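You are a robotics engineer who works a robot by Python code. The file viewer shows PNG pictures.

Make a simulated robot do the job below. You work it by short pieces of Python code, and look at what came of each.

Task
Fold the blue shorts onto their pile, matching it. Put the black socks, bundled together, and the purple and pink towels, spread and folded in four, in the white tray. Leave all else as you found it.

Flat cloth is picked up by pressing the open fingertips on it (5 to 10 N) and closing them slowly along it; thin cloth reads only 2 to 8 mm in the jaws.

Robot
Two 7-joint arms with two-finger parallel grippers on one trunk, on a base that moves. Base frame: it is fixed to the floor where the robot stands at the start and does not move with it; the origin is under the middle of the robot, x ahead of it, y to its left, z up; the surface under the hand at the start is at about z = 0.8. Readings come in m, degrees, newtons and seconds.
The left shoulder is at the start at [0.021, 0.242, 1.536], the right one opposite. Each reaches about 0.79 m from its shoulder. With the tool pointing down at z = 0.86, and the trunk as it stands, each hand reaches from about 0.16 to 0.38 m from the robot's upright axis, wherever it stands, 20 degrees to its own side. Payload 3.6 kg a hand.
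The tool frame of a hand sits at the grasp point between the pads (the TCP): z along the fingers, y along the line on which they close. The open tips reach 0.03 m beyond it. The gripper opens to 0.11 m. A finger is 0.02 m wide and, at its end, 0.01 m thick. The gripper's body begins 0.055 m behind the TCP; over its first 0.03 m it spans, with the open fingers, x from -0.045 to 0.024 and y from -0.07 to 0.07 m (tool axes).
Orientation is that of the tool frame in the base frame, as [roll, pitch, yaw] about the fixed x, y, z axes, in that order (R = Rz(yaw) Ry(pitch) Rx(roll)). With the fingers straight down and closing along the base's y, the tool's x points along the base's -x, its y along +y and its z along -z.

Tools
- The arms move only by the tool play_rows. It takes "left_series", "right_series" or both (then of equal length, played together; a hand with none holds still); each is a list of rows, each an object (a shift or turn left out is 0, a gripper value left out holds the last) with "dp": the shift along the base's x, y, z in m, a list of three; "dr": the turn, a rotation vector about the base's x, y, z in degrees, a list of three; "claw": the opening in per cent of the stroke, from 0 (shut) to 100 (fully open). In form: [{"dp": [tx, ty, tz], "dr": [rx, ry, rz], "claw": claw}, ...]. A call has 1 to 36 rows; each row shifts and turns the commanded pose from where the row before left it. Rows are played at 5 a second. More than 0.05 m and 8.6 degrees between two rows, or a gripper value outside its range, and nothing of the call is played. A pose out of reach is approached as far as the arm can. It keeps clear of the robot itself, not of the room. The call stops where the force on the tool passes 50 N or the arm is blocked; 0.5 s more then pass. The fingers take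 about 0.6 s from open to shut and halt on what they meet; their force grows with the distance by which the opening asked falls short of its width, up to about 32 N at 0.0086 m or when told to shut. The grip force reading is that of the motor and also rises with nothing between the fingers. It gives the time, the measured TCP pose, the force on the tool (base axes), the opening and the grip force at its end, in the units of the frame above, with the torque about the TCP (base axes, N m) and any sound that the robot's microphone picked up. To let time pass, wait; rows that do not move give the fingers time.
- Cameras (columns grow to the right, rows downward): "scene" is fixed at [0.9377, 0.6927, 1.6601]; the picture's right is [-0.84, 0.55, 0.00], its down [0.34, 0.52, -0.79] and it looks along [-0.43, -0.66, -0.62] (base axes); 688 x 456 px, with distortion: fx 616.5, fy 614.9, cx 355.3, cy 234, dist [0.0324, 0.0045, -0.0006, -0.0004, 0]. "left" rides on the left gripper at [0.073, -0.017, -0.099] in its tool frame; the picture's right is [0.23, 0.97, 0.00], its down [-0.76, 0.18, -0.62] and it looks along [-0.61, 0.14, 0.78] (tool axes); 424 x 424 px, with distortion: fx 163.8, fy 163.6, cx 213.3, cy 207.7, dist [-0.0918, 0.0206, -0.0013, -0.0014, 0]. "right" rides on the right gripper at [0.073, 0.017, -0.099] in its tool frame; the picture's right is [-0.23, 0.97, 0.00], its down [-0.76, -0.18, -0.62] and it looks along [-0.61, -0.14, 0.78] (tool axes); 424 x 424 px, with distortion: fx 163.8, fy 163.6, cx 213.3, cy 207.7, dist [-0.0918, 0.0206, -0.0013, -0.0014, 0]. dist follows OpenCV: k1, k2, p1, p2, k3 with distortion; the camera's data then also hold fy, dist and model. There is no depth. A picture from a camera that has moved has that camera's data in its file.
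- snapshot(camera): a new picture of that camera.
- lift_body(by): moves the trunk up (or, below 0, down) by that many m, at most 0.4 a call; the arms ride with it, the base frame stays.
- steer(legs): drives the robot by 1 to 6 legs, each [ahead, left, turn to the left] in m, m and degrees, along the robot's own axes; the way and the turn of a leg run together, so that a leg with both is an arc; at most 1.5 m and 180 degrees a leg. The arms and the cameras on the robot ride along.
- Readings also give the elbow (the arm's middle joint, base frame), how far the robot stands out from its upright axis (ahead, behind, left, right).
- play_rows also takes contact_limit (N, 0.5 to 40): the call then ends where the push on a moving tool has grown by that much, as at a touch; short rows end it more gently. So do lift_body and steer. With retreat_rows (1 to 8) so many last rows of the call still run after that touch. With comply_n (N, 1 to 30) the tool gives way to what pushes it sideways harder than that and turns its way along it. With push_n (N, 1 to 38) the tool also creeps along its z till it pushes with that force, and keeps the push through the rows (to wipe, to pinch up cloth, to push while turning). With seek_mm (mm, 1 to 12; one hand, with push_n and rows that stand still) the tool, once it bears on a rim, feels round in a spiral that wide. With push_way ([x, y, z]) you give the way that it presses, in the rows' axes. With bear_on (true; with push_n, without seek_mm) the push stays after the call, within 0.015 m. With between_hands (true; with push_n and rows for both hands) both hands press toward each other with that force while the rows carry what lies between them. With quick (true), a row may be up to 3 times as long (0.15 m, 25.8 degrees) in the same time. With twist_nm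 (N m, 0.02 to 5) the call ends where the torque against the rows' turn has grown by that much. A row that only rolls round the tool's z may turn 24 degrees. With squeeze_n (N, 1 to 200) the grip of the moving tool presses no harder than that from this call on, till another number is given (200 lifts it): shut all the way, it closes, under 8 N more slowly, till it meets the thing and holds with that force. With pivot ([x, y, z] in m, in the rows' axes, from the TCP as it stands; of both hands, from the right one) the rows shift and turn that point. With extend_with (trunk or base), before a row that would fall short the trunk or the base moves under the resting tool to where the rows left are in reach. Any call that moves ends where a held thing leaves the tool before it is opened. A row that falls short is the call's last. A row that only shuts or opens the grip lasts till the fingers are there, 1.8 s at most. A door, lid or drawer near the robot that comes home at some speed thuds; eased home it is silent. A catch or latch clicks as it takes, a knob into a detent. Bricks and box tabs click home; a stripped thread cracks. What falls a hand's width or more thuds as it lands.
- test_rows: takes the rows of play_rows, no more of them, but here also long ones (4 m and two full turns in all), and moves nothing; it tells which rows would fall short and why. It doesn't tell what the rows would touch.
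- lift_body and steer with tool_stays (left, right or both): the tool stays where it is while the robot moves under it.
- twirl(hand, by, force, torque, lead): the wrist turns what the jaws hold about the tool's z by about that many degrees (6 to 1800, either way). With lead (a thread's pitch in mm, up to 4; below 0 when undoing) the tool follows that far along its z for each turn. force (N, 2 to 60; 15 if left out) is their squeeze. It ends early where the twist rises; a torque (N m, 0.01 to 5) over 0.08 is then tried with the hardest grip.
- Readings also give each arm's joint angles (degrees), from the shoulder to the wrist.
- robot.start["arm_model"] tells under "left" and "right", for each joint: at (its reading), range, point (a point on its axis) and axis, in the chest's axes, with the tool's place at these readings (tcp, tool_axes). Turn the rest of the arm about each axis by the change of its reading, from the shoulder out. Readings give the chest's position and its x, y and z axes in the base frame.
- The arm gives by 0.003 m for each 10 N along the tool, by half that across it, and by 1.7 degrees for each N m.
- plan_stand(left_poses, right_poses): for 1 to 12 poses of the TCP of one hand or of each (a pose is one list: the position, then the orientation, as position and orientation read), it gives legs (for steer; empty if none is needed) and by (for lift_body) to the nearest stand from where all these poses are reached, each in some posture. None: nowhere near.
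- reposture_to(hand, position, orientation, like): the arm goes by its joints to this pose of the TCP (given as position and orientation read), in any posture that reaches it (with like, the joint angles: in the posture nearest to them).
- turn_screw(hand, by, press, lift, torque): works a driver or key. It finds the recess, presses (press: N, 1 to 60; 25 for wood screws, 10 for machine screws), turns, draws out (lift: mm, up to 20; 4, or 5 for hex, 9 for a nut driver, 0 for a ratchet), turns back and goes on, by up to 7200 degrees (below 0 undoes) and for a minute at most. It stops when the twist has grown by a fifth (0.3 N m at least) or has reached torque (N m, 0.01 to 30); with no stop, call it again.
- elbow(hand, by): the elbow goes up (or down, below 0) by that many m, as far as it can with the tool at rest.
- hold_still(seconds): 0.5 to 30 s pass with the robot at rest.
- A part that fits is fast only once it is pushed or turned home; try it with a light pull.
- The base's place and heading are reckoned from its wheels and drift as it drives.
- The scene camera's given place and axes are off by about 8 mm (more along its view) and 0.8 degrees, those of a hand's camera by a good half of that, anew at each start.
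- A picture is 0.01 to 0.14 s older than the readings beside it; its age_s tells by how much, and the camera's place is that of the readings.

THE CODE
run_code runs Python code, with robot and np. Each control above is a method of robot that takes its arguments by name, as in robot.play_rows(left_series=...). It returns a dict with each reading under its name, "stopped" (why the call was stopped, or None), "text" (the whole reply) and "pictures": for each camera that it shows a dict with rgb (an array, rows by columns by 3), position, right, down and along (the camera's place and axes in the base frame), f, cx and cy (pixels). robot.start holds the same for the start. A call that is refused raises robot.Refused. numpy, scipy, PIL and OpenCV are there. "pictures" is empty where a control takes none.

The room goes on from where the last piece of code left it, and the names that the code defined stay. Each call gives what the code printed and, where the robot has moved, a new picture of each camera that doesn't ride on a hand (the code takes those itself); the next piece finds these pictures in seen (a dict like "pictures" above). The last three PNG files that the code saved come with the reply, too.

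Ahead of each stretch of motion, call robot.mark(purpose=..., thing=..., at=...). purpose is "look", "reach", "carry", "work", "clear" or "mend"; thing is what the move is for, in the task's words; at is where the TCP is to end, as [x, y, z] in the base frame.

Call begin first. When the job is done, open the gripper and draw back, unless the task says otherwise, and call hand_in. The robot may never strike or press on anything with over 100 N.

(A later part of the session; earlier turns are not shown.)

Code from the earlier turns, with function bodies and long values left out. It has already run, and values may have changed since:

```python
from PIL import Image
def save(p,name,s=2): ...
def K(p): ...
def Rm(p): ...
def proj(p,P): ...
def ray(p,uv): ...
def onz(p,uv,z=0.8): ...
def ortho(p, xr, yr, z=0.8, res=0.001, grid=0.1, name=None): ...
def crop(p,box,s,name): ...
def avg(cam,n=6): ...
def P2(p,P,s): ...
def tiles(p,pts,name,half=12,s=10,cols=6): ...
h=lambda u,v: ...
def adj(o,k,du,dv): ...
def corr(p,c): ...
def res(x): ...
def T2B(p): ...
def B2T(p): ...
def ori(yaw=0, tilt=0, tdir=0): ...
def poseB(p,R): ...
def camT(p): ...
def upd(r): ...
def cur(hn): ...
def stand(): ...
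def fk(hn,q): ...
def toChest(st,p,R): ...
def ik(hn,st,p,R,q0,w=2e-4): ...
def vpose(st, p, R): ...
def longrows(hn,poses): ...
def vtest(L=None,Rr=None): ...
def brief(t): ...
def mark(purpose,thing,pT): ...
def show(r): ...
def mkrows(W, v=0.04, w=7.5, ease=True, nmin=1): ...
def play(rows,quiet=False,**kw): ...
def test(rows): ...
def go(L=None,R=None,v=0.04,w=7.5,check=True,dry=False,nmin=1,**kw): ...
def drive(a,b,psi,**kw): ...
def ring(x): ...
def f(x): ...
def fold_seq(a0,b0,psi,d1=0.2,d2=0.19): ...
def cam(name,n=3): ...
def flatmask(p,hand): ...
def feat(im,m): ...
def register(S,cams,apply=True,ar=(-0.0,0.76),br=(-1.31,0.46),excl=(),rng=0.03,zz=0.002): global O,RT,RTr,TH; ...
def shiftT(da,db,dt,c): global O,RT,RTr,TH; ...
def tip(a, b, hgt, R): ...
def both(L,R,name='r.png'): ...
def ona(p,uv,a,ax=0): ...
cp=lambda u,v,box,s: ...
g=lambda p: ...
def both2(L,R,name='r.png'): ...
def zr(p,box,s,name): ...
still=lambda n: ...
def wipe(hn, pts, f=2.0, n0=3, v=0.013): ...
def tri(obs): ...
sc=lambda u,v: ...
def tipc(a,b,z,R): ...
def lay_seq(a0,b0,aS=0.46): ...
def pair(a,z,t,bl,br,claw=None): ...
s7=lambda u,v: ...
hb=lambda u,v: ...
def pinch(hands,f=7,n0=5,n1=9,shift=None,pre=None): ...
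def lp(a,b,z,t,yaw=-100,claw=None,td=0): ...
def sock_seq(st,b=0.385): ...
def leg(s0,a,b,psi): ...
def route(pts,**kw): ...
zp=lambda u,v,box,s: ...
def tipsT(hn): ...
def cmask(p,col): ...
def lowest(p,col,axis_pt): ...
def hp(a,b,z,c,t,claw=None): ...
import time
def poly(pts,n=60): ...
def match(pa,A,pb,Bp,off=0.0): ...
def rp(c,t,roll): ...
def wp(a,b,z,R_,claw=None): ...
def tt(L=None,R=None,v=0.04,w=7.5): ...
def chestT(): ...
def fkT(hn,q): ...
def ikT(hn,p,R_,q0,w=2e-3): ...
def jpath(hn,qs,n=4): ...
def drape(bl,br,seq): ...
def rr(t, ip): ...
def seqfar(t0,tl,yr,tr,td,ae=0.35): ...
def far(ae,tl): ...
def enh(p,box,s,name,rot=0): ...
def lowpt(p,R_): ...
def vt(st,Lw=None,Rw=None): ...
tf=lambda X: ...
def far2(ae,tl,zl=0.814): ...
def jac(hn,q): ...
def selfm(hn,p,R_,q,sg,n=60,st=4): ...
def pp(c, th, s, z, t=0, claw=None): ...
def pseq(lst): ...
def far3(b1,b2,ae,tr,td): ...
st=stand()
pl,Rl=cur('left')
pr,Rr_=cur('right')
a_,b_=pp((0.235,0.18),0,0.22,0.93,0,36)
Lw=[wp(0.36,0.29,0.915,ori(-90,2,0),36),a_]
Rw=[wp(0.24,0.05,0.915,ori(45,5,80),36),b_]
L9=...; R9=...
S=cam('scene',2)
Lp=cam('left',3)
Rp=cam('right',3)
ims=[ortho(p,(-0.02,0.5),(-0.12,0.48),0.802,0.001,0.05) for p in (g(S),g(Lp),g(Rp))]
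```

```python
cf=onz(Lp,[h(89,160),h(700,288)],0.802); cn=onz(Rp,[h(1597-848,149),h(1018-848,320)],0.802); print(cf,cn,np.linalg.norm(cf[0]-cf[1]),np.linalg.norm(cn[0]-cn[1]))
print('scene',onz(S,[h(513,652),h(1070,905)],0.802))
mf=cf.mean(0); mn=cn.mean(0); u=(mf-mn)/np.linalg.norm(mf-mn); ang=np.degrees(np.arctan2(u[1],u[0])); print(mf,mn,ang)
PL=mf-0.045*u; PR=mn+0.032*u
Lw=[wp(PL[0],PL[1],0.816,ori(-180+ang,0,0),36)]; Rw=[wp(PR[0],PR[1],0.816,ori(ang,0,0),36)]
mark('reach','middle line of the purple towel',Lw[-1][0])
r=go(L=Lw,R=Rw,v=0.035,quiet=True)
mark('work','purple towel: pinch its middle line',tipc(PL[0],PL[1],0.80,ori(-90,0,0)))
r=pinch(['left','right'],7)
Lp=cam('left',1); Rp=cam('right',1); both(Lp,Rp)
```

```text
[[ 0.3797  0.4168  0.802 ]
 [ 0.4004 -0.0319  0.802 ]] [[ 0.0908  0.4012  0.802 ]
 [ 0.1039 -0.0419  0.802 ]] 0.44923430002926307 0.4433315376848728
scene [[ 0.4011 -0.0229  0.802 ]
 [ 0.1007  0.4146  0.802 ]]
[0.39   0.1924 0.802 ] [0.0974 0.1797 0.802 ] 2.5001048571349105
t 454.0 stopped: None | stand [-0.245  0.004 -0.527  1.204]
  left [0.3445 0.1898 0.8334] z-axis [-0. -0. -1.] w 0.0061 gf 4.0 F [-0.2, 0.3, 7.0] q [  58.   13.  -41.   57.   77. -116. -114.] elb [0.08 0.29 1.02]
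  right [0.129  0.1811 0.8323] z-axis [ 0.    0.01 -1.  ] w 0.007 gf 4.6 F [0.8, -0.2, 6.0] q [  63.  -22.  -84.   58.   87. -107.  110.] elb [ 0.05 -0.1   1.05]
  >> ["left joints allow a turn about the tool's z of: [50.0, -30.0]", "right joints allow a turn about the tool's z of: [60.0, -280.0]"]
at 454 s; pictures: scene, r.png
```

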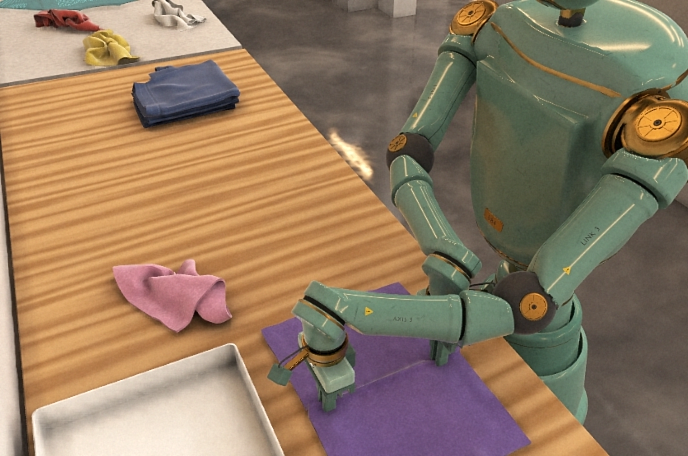

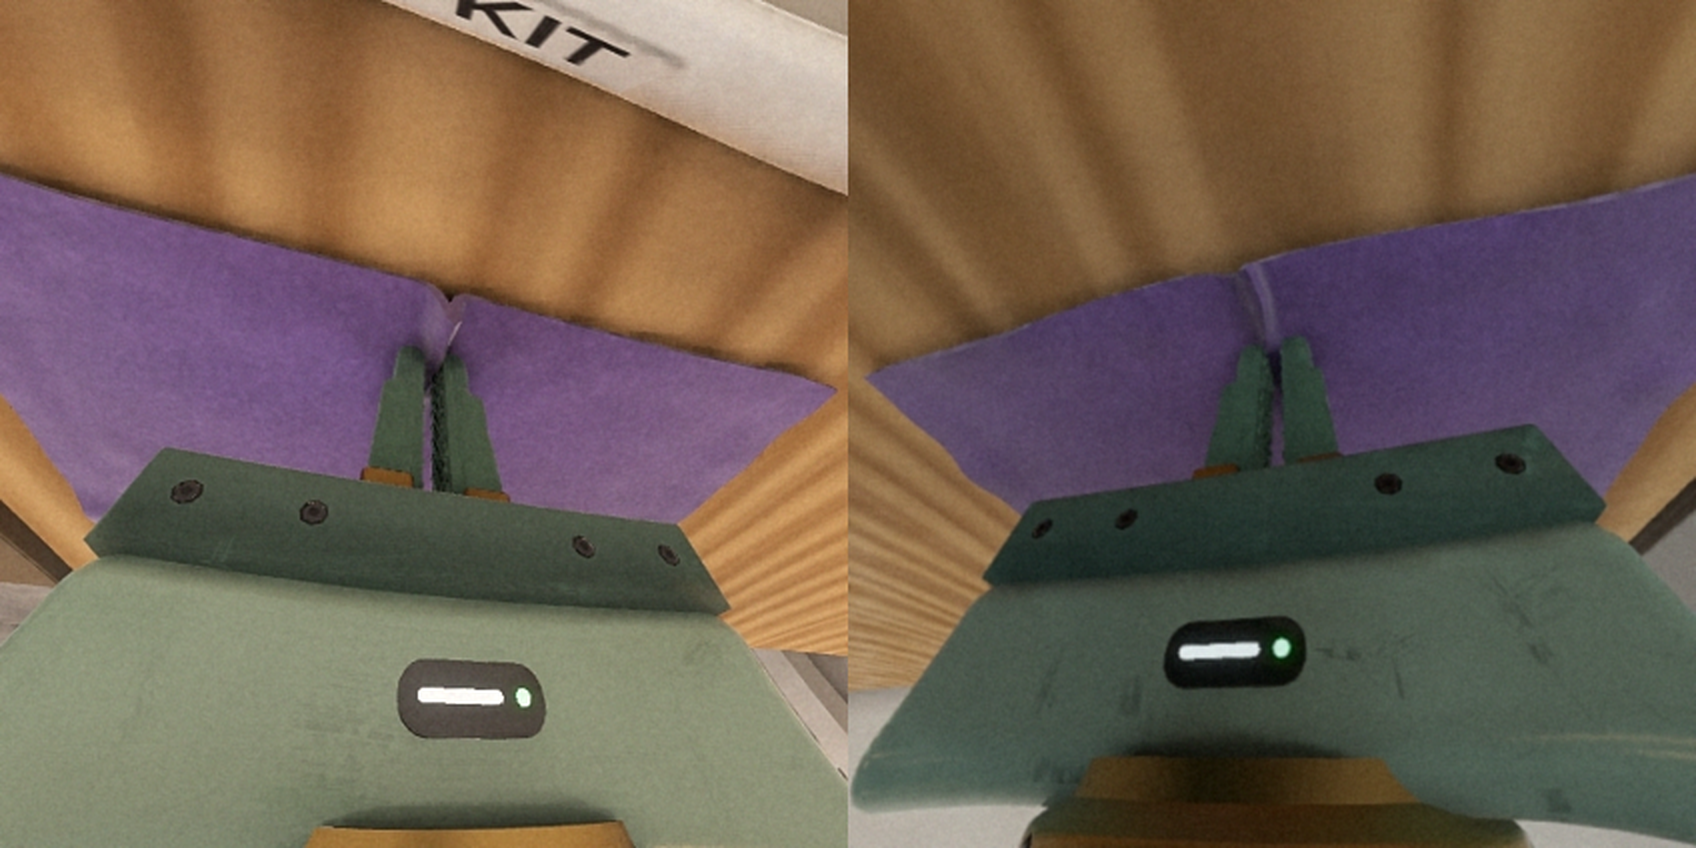

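```python
c0=(cur('left')[0][:2]+cur('right')[0][:2])/2; sep=np.linalg.norm(cur('left')[0][:2]-cur('right')[0][:2])+0.002; print(c0,sep)
lst=[(c0,ang,sep,0.88),(c0,ang,sep,0.98)]
for f in (0.17,0.34,0.5,0.67,0.84,1.0):
    lst.append((c0+(np.array([0.40,0.15])-c0)*f,ang+(90-ang)*f,sep,1.04+0.02*np.sin(np.pi*min(f*1.2,1))+0.012*f,20*f))
Lw,Rw=pseq(lst)
mark('work','purple towel: fold it in half',Lw[-1][0])
r=go(L=Lw,R=Rw,v=0.025,w=6)
time.sleep(0.8)
S=cam('scene',1); Lp=cam('left',1); Rp=cam('right',1); save(g(S),'s.png',2); both(Lp,Rp)
```

```text
[0.2368 0.1854] 0.217698168745124
t 459.6 stopped: None | stand [-0.245  0.004 -0.527  1.205]
  left [0.3901 0.2595 1.0762] z-axis [ 0.34 -0.   -0.94] w 0.0038 gf 32.4 F [0.4, -0.3, -0.2] q [  84.   34.  -55.   77.  100. -119.  -16.] elb [0.09 0.4  1.15]
  right [0.3906 0.0407 1.0768] z-axis [ 0.35 -0.01 -0.94] w 0.0038 gf 32.1 F [-0.2, -0.6, 0.3] q [  93.  -12.  -62.   41.   86. -111.   -8.] elb [ 0.12 -0.15  1.19]
  >> ["left joints allow a turn about the tool's z of: [150.0, -190.0]", "right joints allow a turn about the tool's z of: [180.0, -160.0]"]
at 461 s; pictures: scene, s.png, r.png
```

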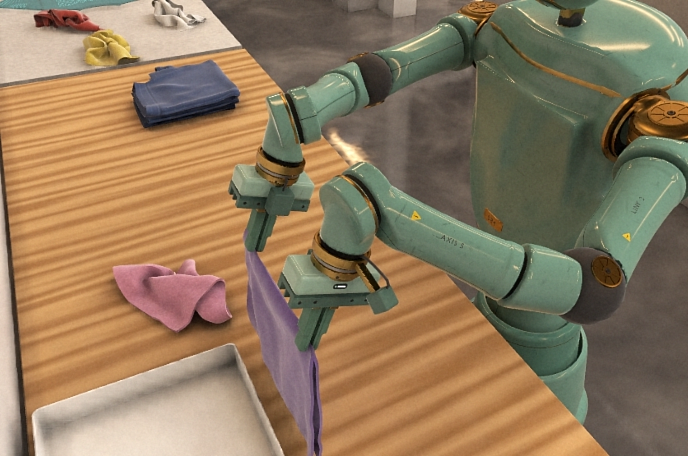

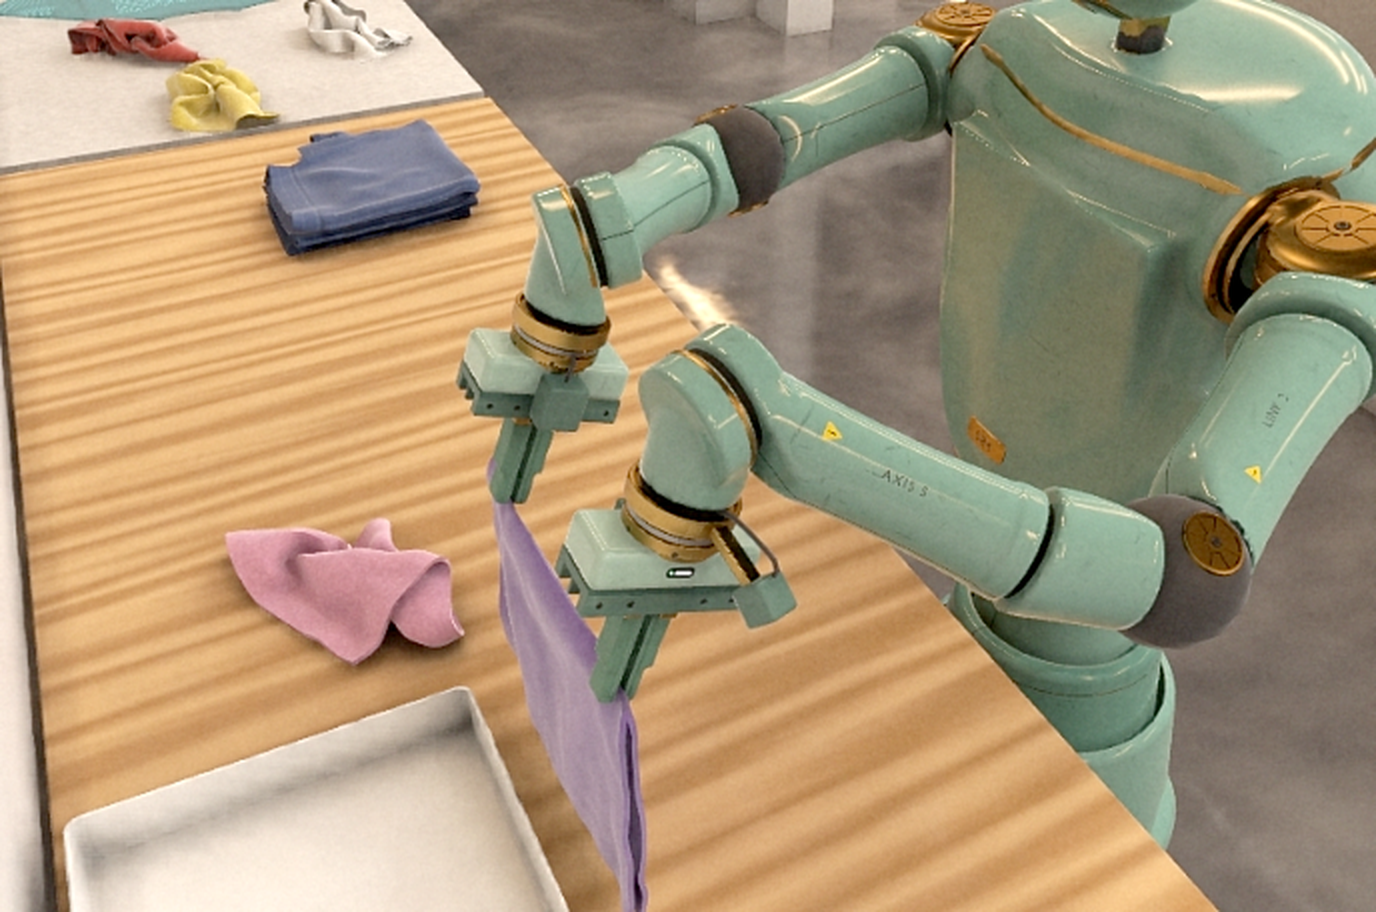

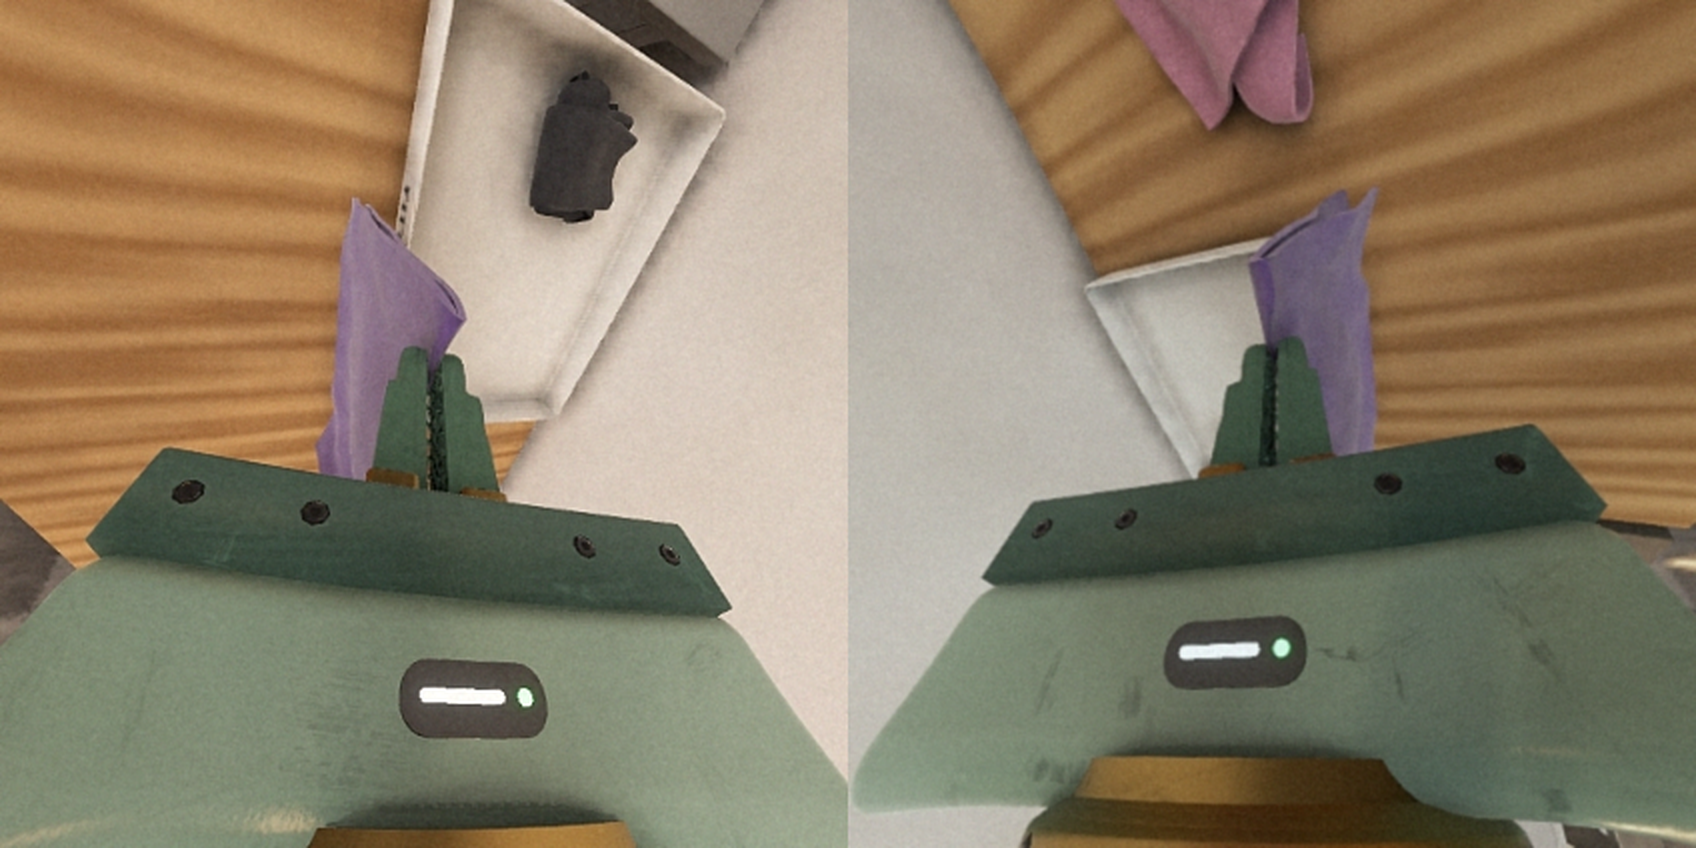

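```python
for ae,te in ((0.15,45),(0.16,42),(0.165,40),(0.175,38)):
    Lw,Rw=drape(0.15+sep/2,0.15-sep/2,[(0.39,1.012,24),(0.315,0.968,30),(0.24,0.905,37),(ae+0.032,0.852,te-2),(ae,0.816,te)])
    t=tt(L=Lw,R=Rw,v=0.022); print(ae,te,brief(t))
    if 'every row' in t: break
mark('work','purple towel: lay it down folded in half',Lw[-1][0])
r=go(L=Lw,R=Rw,v=0.022)
S=cam('scene',1); Lp=cam('left',1); Rp=cam('right',1); save(g(S),'s.png',2); both(Lp,Rp)
```

```text
0.15 45 every row is in reach
t 465.4 stopped: None | stand [-0.245  0.004 -0.527  1.205]
  left [0.128  0.2582 0.8372] z-axis [ 0.71 -0.   -0.71] w 0.0038 gf 31.9 F [0.8, -0.2, 0.4] q [ 23.  64. -66. 134.  14. -80.  16.] elb [-0.12  0.51  1.05]
  right [0.1275 0.0412 0.8372] z-axis [ 0.7   0.   -0.71] w 0.0038 gf 32.2 F [-0.2, -1.2, 1.3] q [  55.    6. -100.  107.   46. -126.   54.] elb [ 0.05 -0.24  0.99]
  >> ["left joints allow a turn about the tool's z of: [230.0, -240.0]", "right joints allow a turn about the tool's z of: [170.0, -260.0]"]
at 465 s; pictures: scene, s.png, r.png
```

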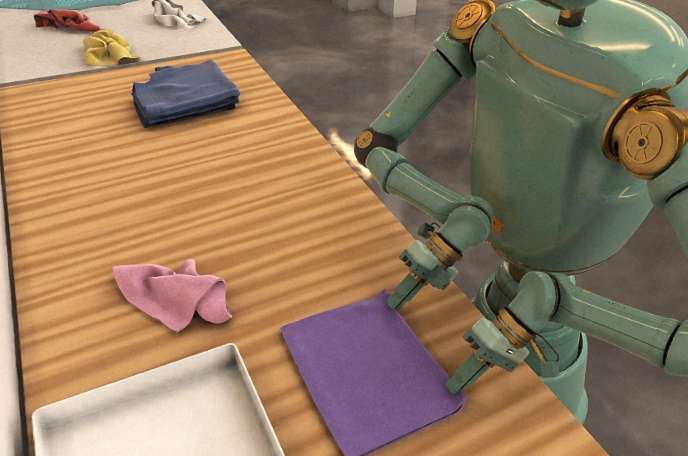

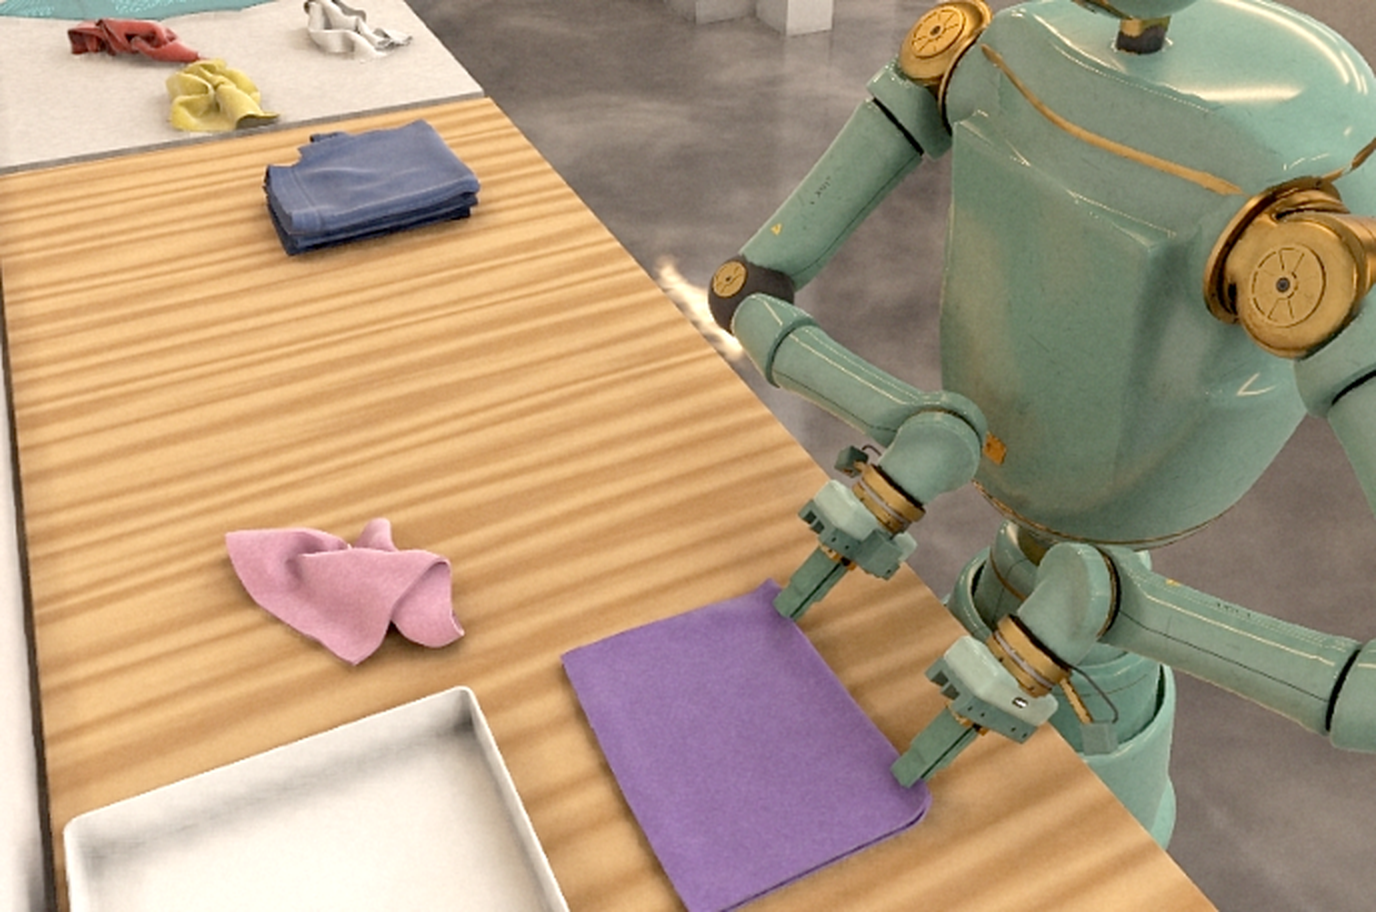

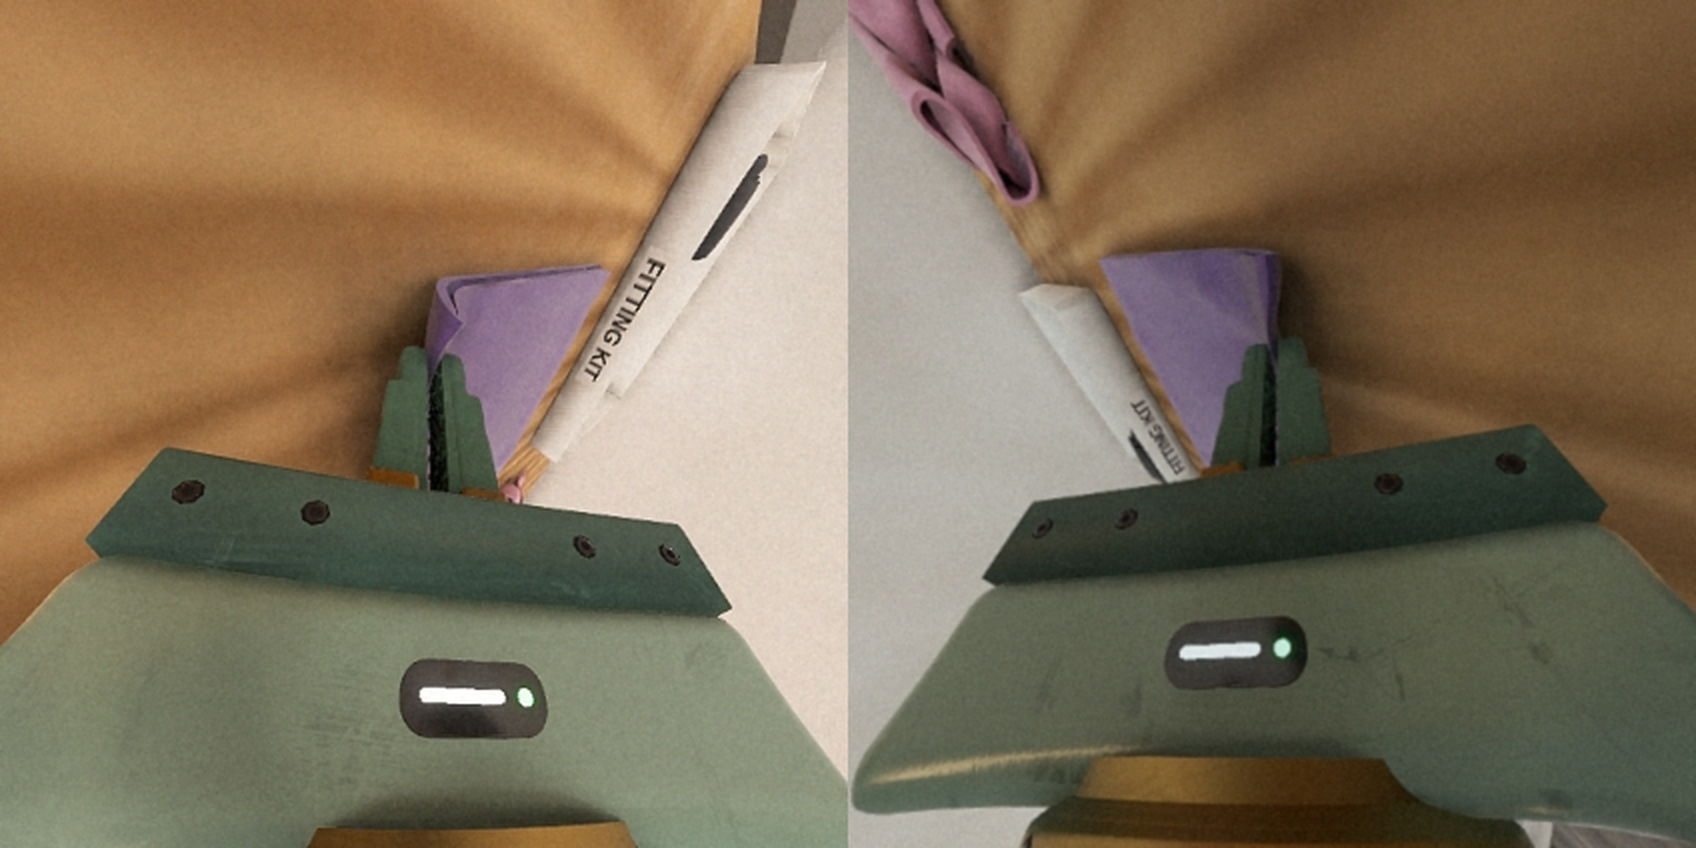

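```python
pl,Rl=cur('left'); pr,Rr_=cur('right'); zl=Rl.apply([0,0,1])
Lw=[(pl-0.002*zl+[0,0,0.002],Rl,18),(pl-0.02*zl+[0,0,0.016],Rl,22)]
Rw=[(pr-0.002*zl+[0,0,0.002],Rr_,18),(pr-0.02*zl+[0,0,0.016],Rr_,22)]
mark('clear','purple towel',Lw[-1][0])
r=go(L=Lw,R=Rw,v=0.012,nmin=4,quiet=True)
Lw,Rw=pseq([((0.20,0.15),48,0.21,0.895,20,30),((0.25,0.15),0,0.155,0.91,0,42)])
L9,R9=pseq([((0.25,0.15),0,0.15,0.80),((0.25,0.15),0,0.15,0.98),((0.30,0.11),45,0.15,1.0,10),((0.36,0.06),90,0.15,1.02,25)])
print(vt(stand(),Lw+L9,Rw+R9))
mark('reach','middle line of the folded purple towel',tipc(0.325,0.15,0.82,Lw[-1][1]))
r=go(L=Lw,R=Rw,v=0.04,w=8.2)
S=cam('scene',2); Lp=cam('left',3); Rp=cam('right',3); both(Lp,Rp)
ims=[ortho(p,(0.08,0.5),(-0.05,0.35),0.805,0.0007,0.05) for p in (g(S),g(Lp),g(Rp))]; Image.fromarray(np.hstack(ims)).save('o.png')
```

```text
Traceback (most recent call last):
  File "code159", line 6, in <module>
    r=go(L=Lw,R=Rw,v=0.012,nmin=4,quiet=True)
  File "code15", line 57, in go
    if 'every row' not in t: raise Exception('not played: '+t)
                             ^^^^^^^^^^^^^^^^^^^^^^^^^^^^^^^^^
Exception: not played: right hand would fall short: row 4 (row 4: the arm would meet the robot's body; short by 0.004 m and 0.0 degrees; the last pose is in reach with the trunk moved by 0.05 m; with extend_with the robot looks for a place from which the rows are in reach)
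at 465 s; pictures: scene
```

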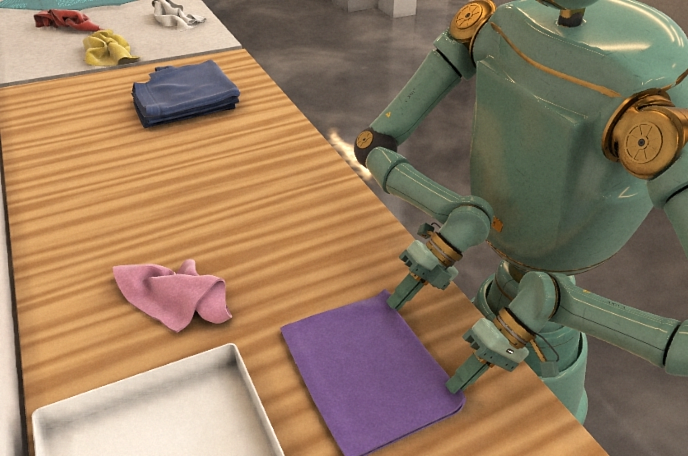

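```python
l1,r1=pair(0.149,0.819,45,0.15+sep/2,0.15-sep/2,18); l2,r2=pair(0.137,0.848,38,0.15+sep/2,0.15-sep/2,22)
mark('clear','purple towel',l2[0])
r=go(L=[l1,l2],R=[r1,r2],v=0.012,w=4,nmin=4,quiet=True)
Lw,Rw=pseq([((0.20,0.15),48,0.21,0.895,18,30),((0.25,0.15),0,0.155,0.91,0,42)])
L9,R9=pseq([((0.25,0.15),0,0.15,0.80),((0.25,0.15),0,0.15,0.98),((0.30,0.11),45,0.15,1.0,10),((0.36,0.06),90,0.15,1.02,25)])
print(vt(stand(),Lw+L9,Rw+R9))
mark('reach','middle line of the folded purple towel',tipc(0.325,0.15,0.82,Lw[-1][1]))
r=go(L=Lw,R=Rw,v=0.04,w=8.2)
S=cam('scene',2); Lp=cam('left',3); Rp=cam('right',3); both(Lp,Rp)
ims=[ortho(p,(0.08,0.5),(-0.05,0.35),0.805,0.0007,0.05) for p in (g(S),g(Lp),g(Rp))]; Image.fromarray(np.hstack(ims)).save('o.png')
```

```text
every row is in reach
t 469.8 stopped: None | stand [-0.245  0.004 -0.527  1.205]
  left [0.3277 0.1503 0.9403] z-axis [ 0. -0. -1.] w 0.0449 gf 0.1 F [0.3, 0.2, 0.0] q [  78.   23.  -70.   72.  108. -118.  -95.] elb [0.11 0.34 1.11]
  right [0.1728 0.1508 0.9401] z-axis [-0. -0. -1.] w 0.0458 gf 0.0 F [-0.4, -0.8, 0.1] q [  75.  -17.  -76.   67.  105. -123.  121.] elb [ 0.09 -0.12  1.1 ]
  >> ["left joints allow a turn about the tool's z of: [80.0, -300.0]", "right joints allow a turn about the tool's z of: [50.0, -290.0]"]
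at 470 s; pictures: scene, r.png, o.png
```

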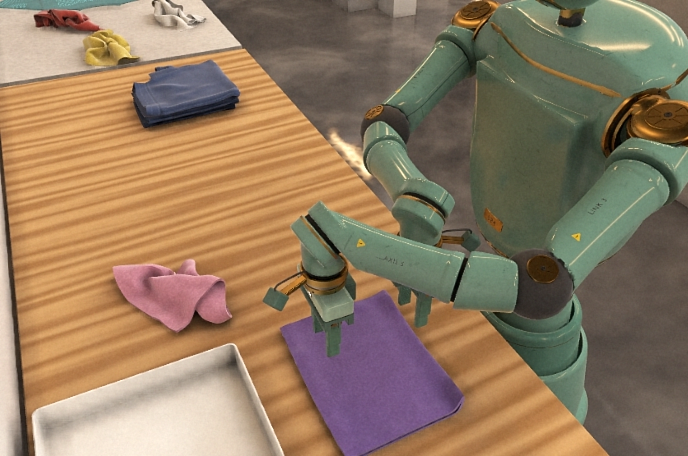

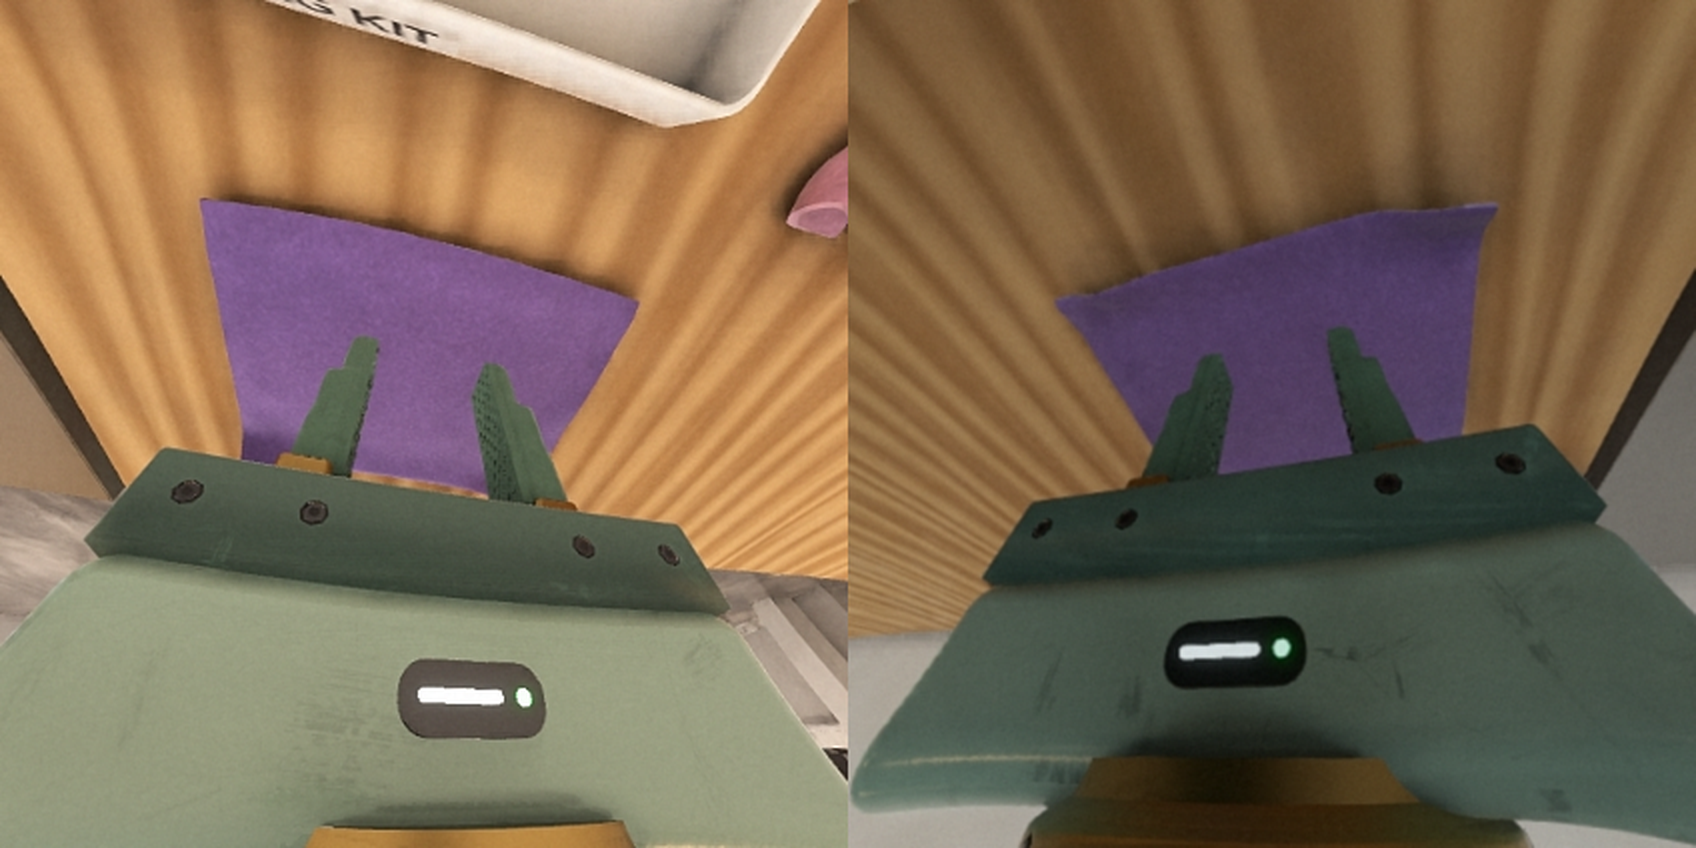

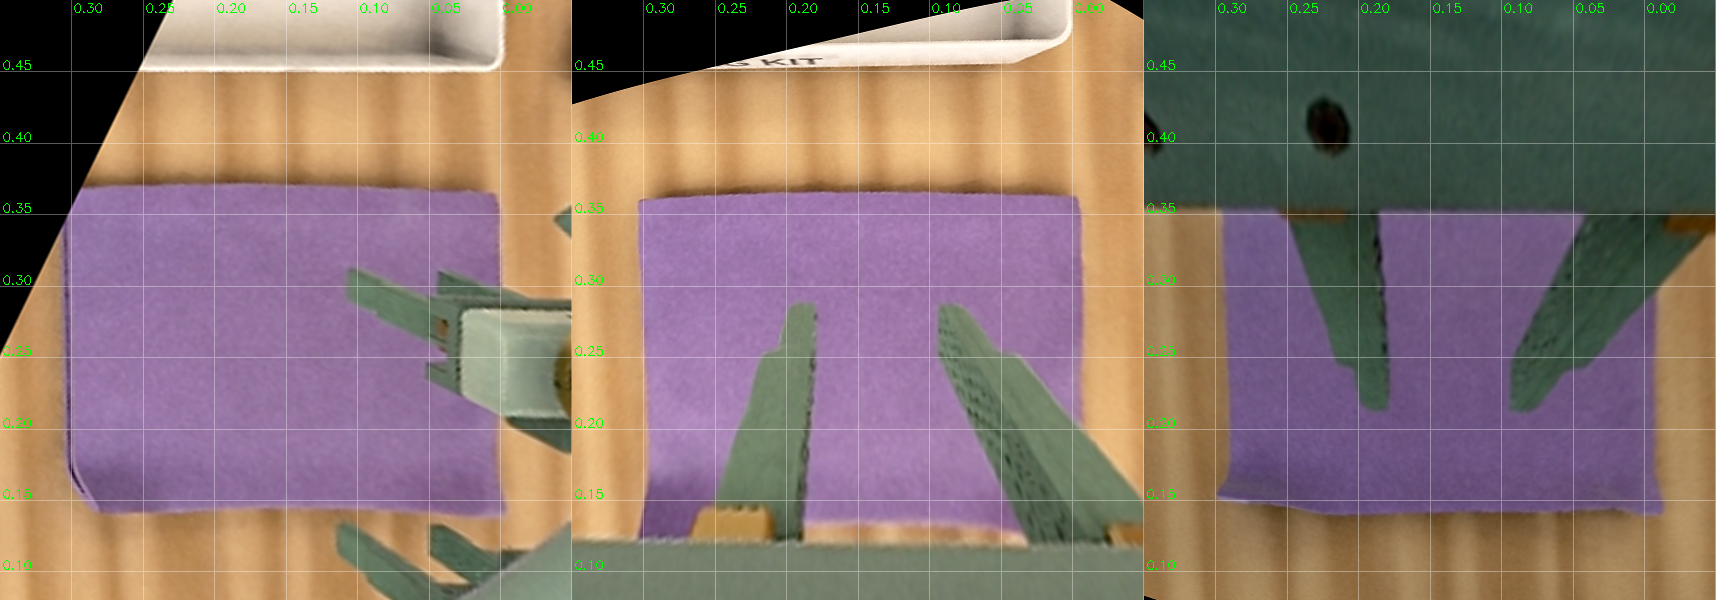

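```python
PL=np.array([0.329,0.148]); PR=np.array([0.178,0.143]); ang=2.0
Lw=[wp(PL[0],PL[1],0.820,ori(-180+ang,0,0),44)]; Rw=[wp(PR[0],PR[1],0.820,ori(ang,0,0),44)]
mark('reach','middle line of the folded purple towel',Lw[-1][0])
r=go(L=Lw,R=Rw,v=0.035,quiet=True)
mark('work','purple towel: pinch its second fold',tipc(PL[0],PL[1],0.803,ori(-90,0,0)))
r=pinch(['left','right'],10)
Lp=cam('left',1); Rp=cam('right',1); both(Lp,Rp)
```

```text
t 474.8 stopped: None | stand [-0.245  0.004 -0.527  1.205]
  left [0.3289 0.1473 0.8373] z-axis [ 0.  0. -1.] w 0.0081 gf 27.0 F [0.7, 0.2, 10.2] q [  68.   18.  -69.   62.   93. -104. -105.] elb [0.09 0.31 1.06]
  right [0.1774 0.143  0.8352] z-axis [ 0.  0. -1.] w 0.009 gf 32.3 F [0.8, -1.1, 10.7] q [  65.  -17.  -80.   57.   87. -107.  103.] elb [ 0.06 -0.12  1.05]
  >> ["left joints allow a turn about the tool's z of: [60.0, -280.0]", "right joints allow a turn about the tool's z of: [70.0, -270.0]"]
at 475 s; pictures: scene, r.png
```

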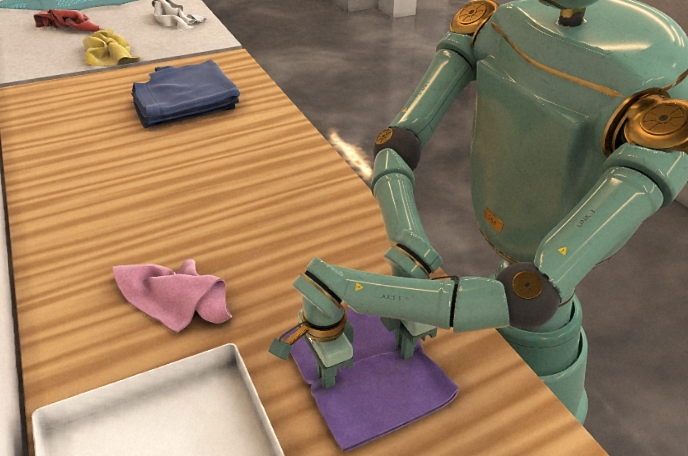

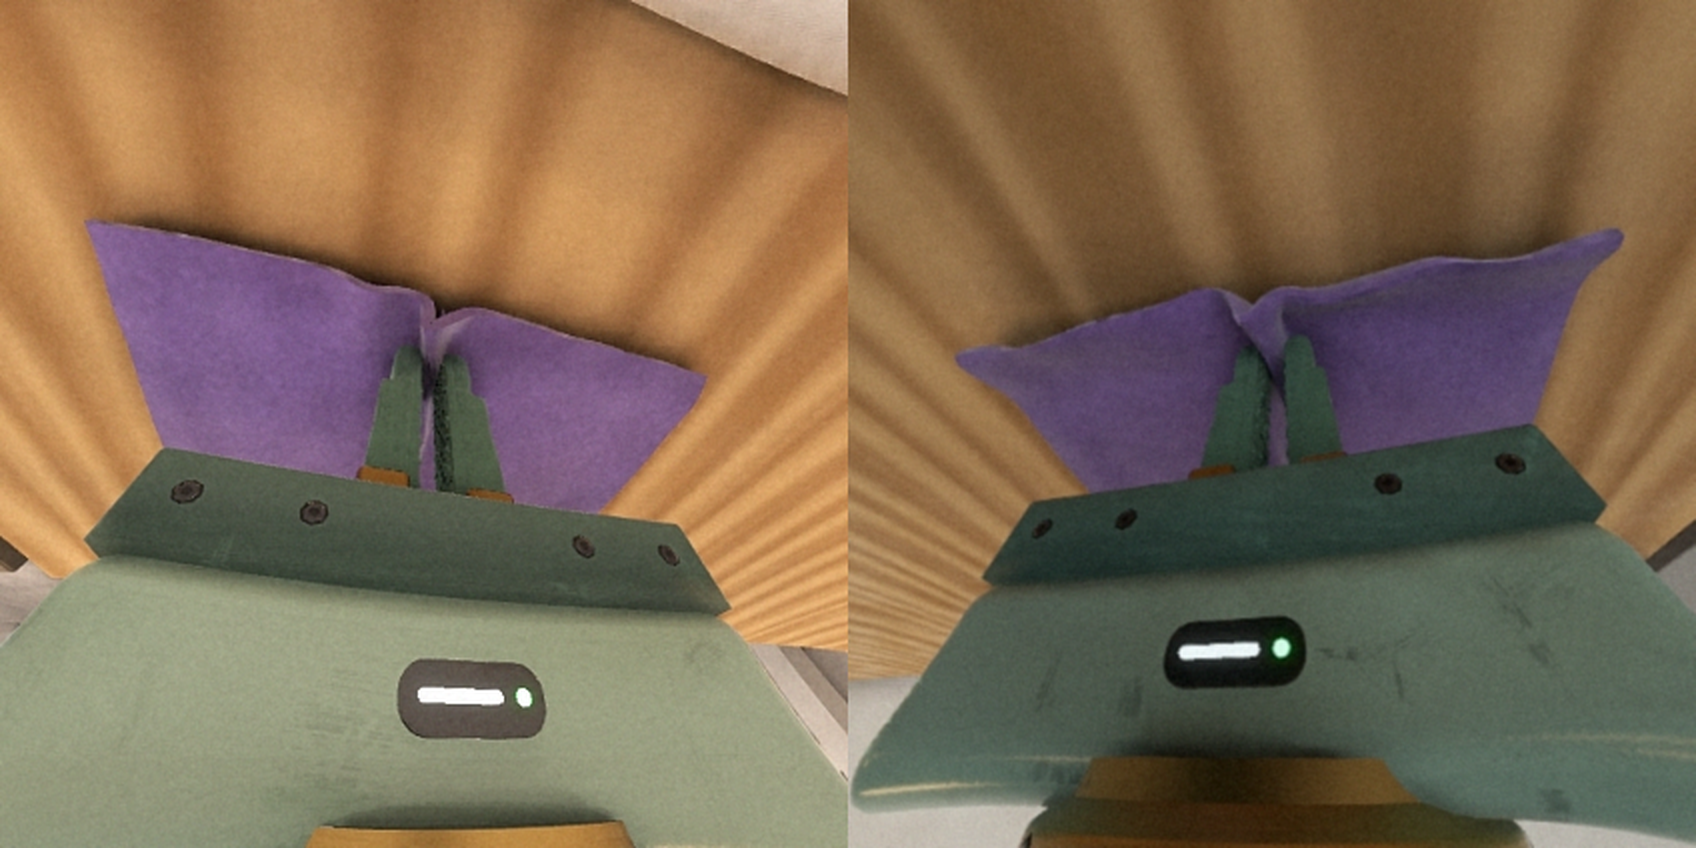

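```python
c0=(cur('left')[0][:2]+cur('right')[0][:2])/2; sep=np.linalg.norm(cur('left')[0][:2]-cur('right')[0][:2])+0.002; print(c0,sep)
lst=[(c0,ang,sep,0.87),(c0,ang,sep,0.95)]
for f in (0.17,0.34,0.5,0.67,0.84,1.0):
    lst.append((c0+(np.array([0.33,0.03])-c0)*f,ang+(90-ang)*f,sep,0.985+0.035*f,25*f))
Lw,Rw=pseq(lst)
mark('work','purple towel: fold it in four',Lw[-1][0])
r=go(L=Lw,R=Rw,v=0.025,w=6)
shiftT(0.008,0.006,-1.0,(0.25,0.15))
S=cam('scene',1); Lp=cam('left',1); Rp=cam('right',1); save(g(S),'s.png',2); both(Lp,Rp)
for st in ((-0.135,0.15,0,1.205),(-0.135,0.16,1,1.205)):
  for af,t in ((0.69,60),(0.68,58),(0.67,55)):
    Lw,Rw=drape(0.175+sep/2,0.175-sep/2,[(0.45,1.02,30),(af,0.99,t),(af-0.005,0.94,t),(0.57,0.885,42),(0.512,0.836,28)])
    print(st,af,t,vt(st,Lw,Rw))
```

```text
[0.2531 0.1451] 0.15359960422111932
t 479.9 stopped: None | stand [-0.245  0.004 -0.527  1.204]
  left [0.3174 0.1078 1.0426] z-axis [ 0.42 -0.   -0.91] w 0.0061 gf 20.9 F [0.5, -1.2, -0.2] q [  91.   28.  -79.   98.   97. -109.   12.] elb [0.11 0.36 1.17]
  right [ 0.3182 -0.0477  1.0427] z-axis [ 0.42 -0.01 -0.91] w 0.0078 gf 29.6 F [-0.1, 0.2, 0.6] q [  75.   11.  -57.   91.   91. -134.   18.] elb [ 0.11 -0.28  1.1 ]
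  >> ["left joints allow a turn about the tool's z of: [180.0, -160.0]", "right joints allow a turn about the tool's z of: [150.0, -190.0]"]
(-0.135, 0.15, 0, 1.205) 0.69 60 r row 2, 3 the arm is stretched 0.008/1.0
(-0.135, 0.15, 0, 1.205) 0.68 58 r row 3 the arm is stretched 0.025/0.0
(-0.135, 0.15, 0, 1.205) 0.67 55 every row is in reach
(-0.135, 0.16, 1, 1.205) 0.69 60 l row 3 the arm is stretched 0.017/0.0 | r row 3 the arm is stretched 0.025/0.0
(-0.135, 0.16, 1, 1.205) 0.68 58 every row is in reach
(-0.135, 0.16, 1, 1.205) 0.67 55 every row is in reach
at 481 s; pictures: scene, s.png, r.png
```

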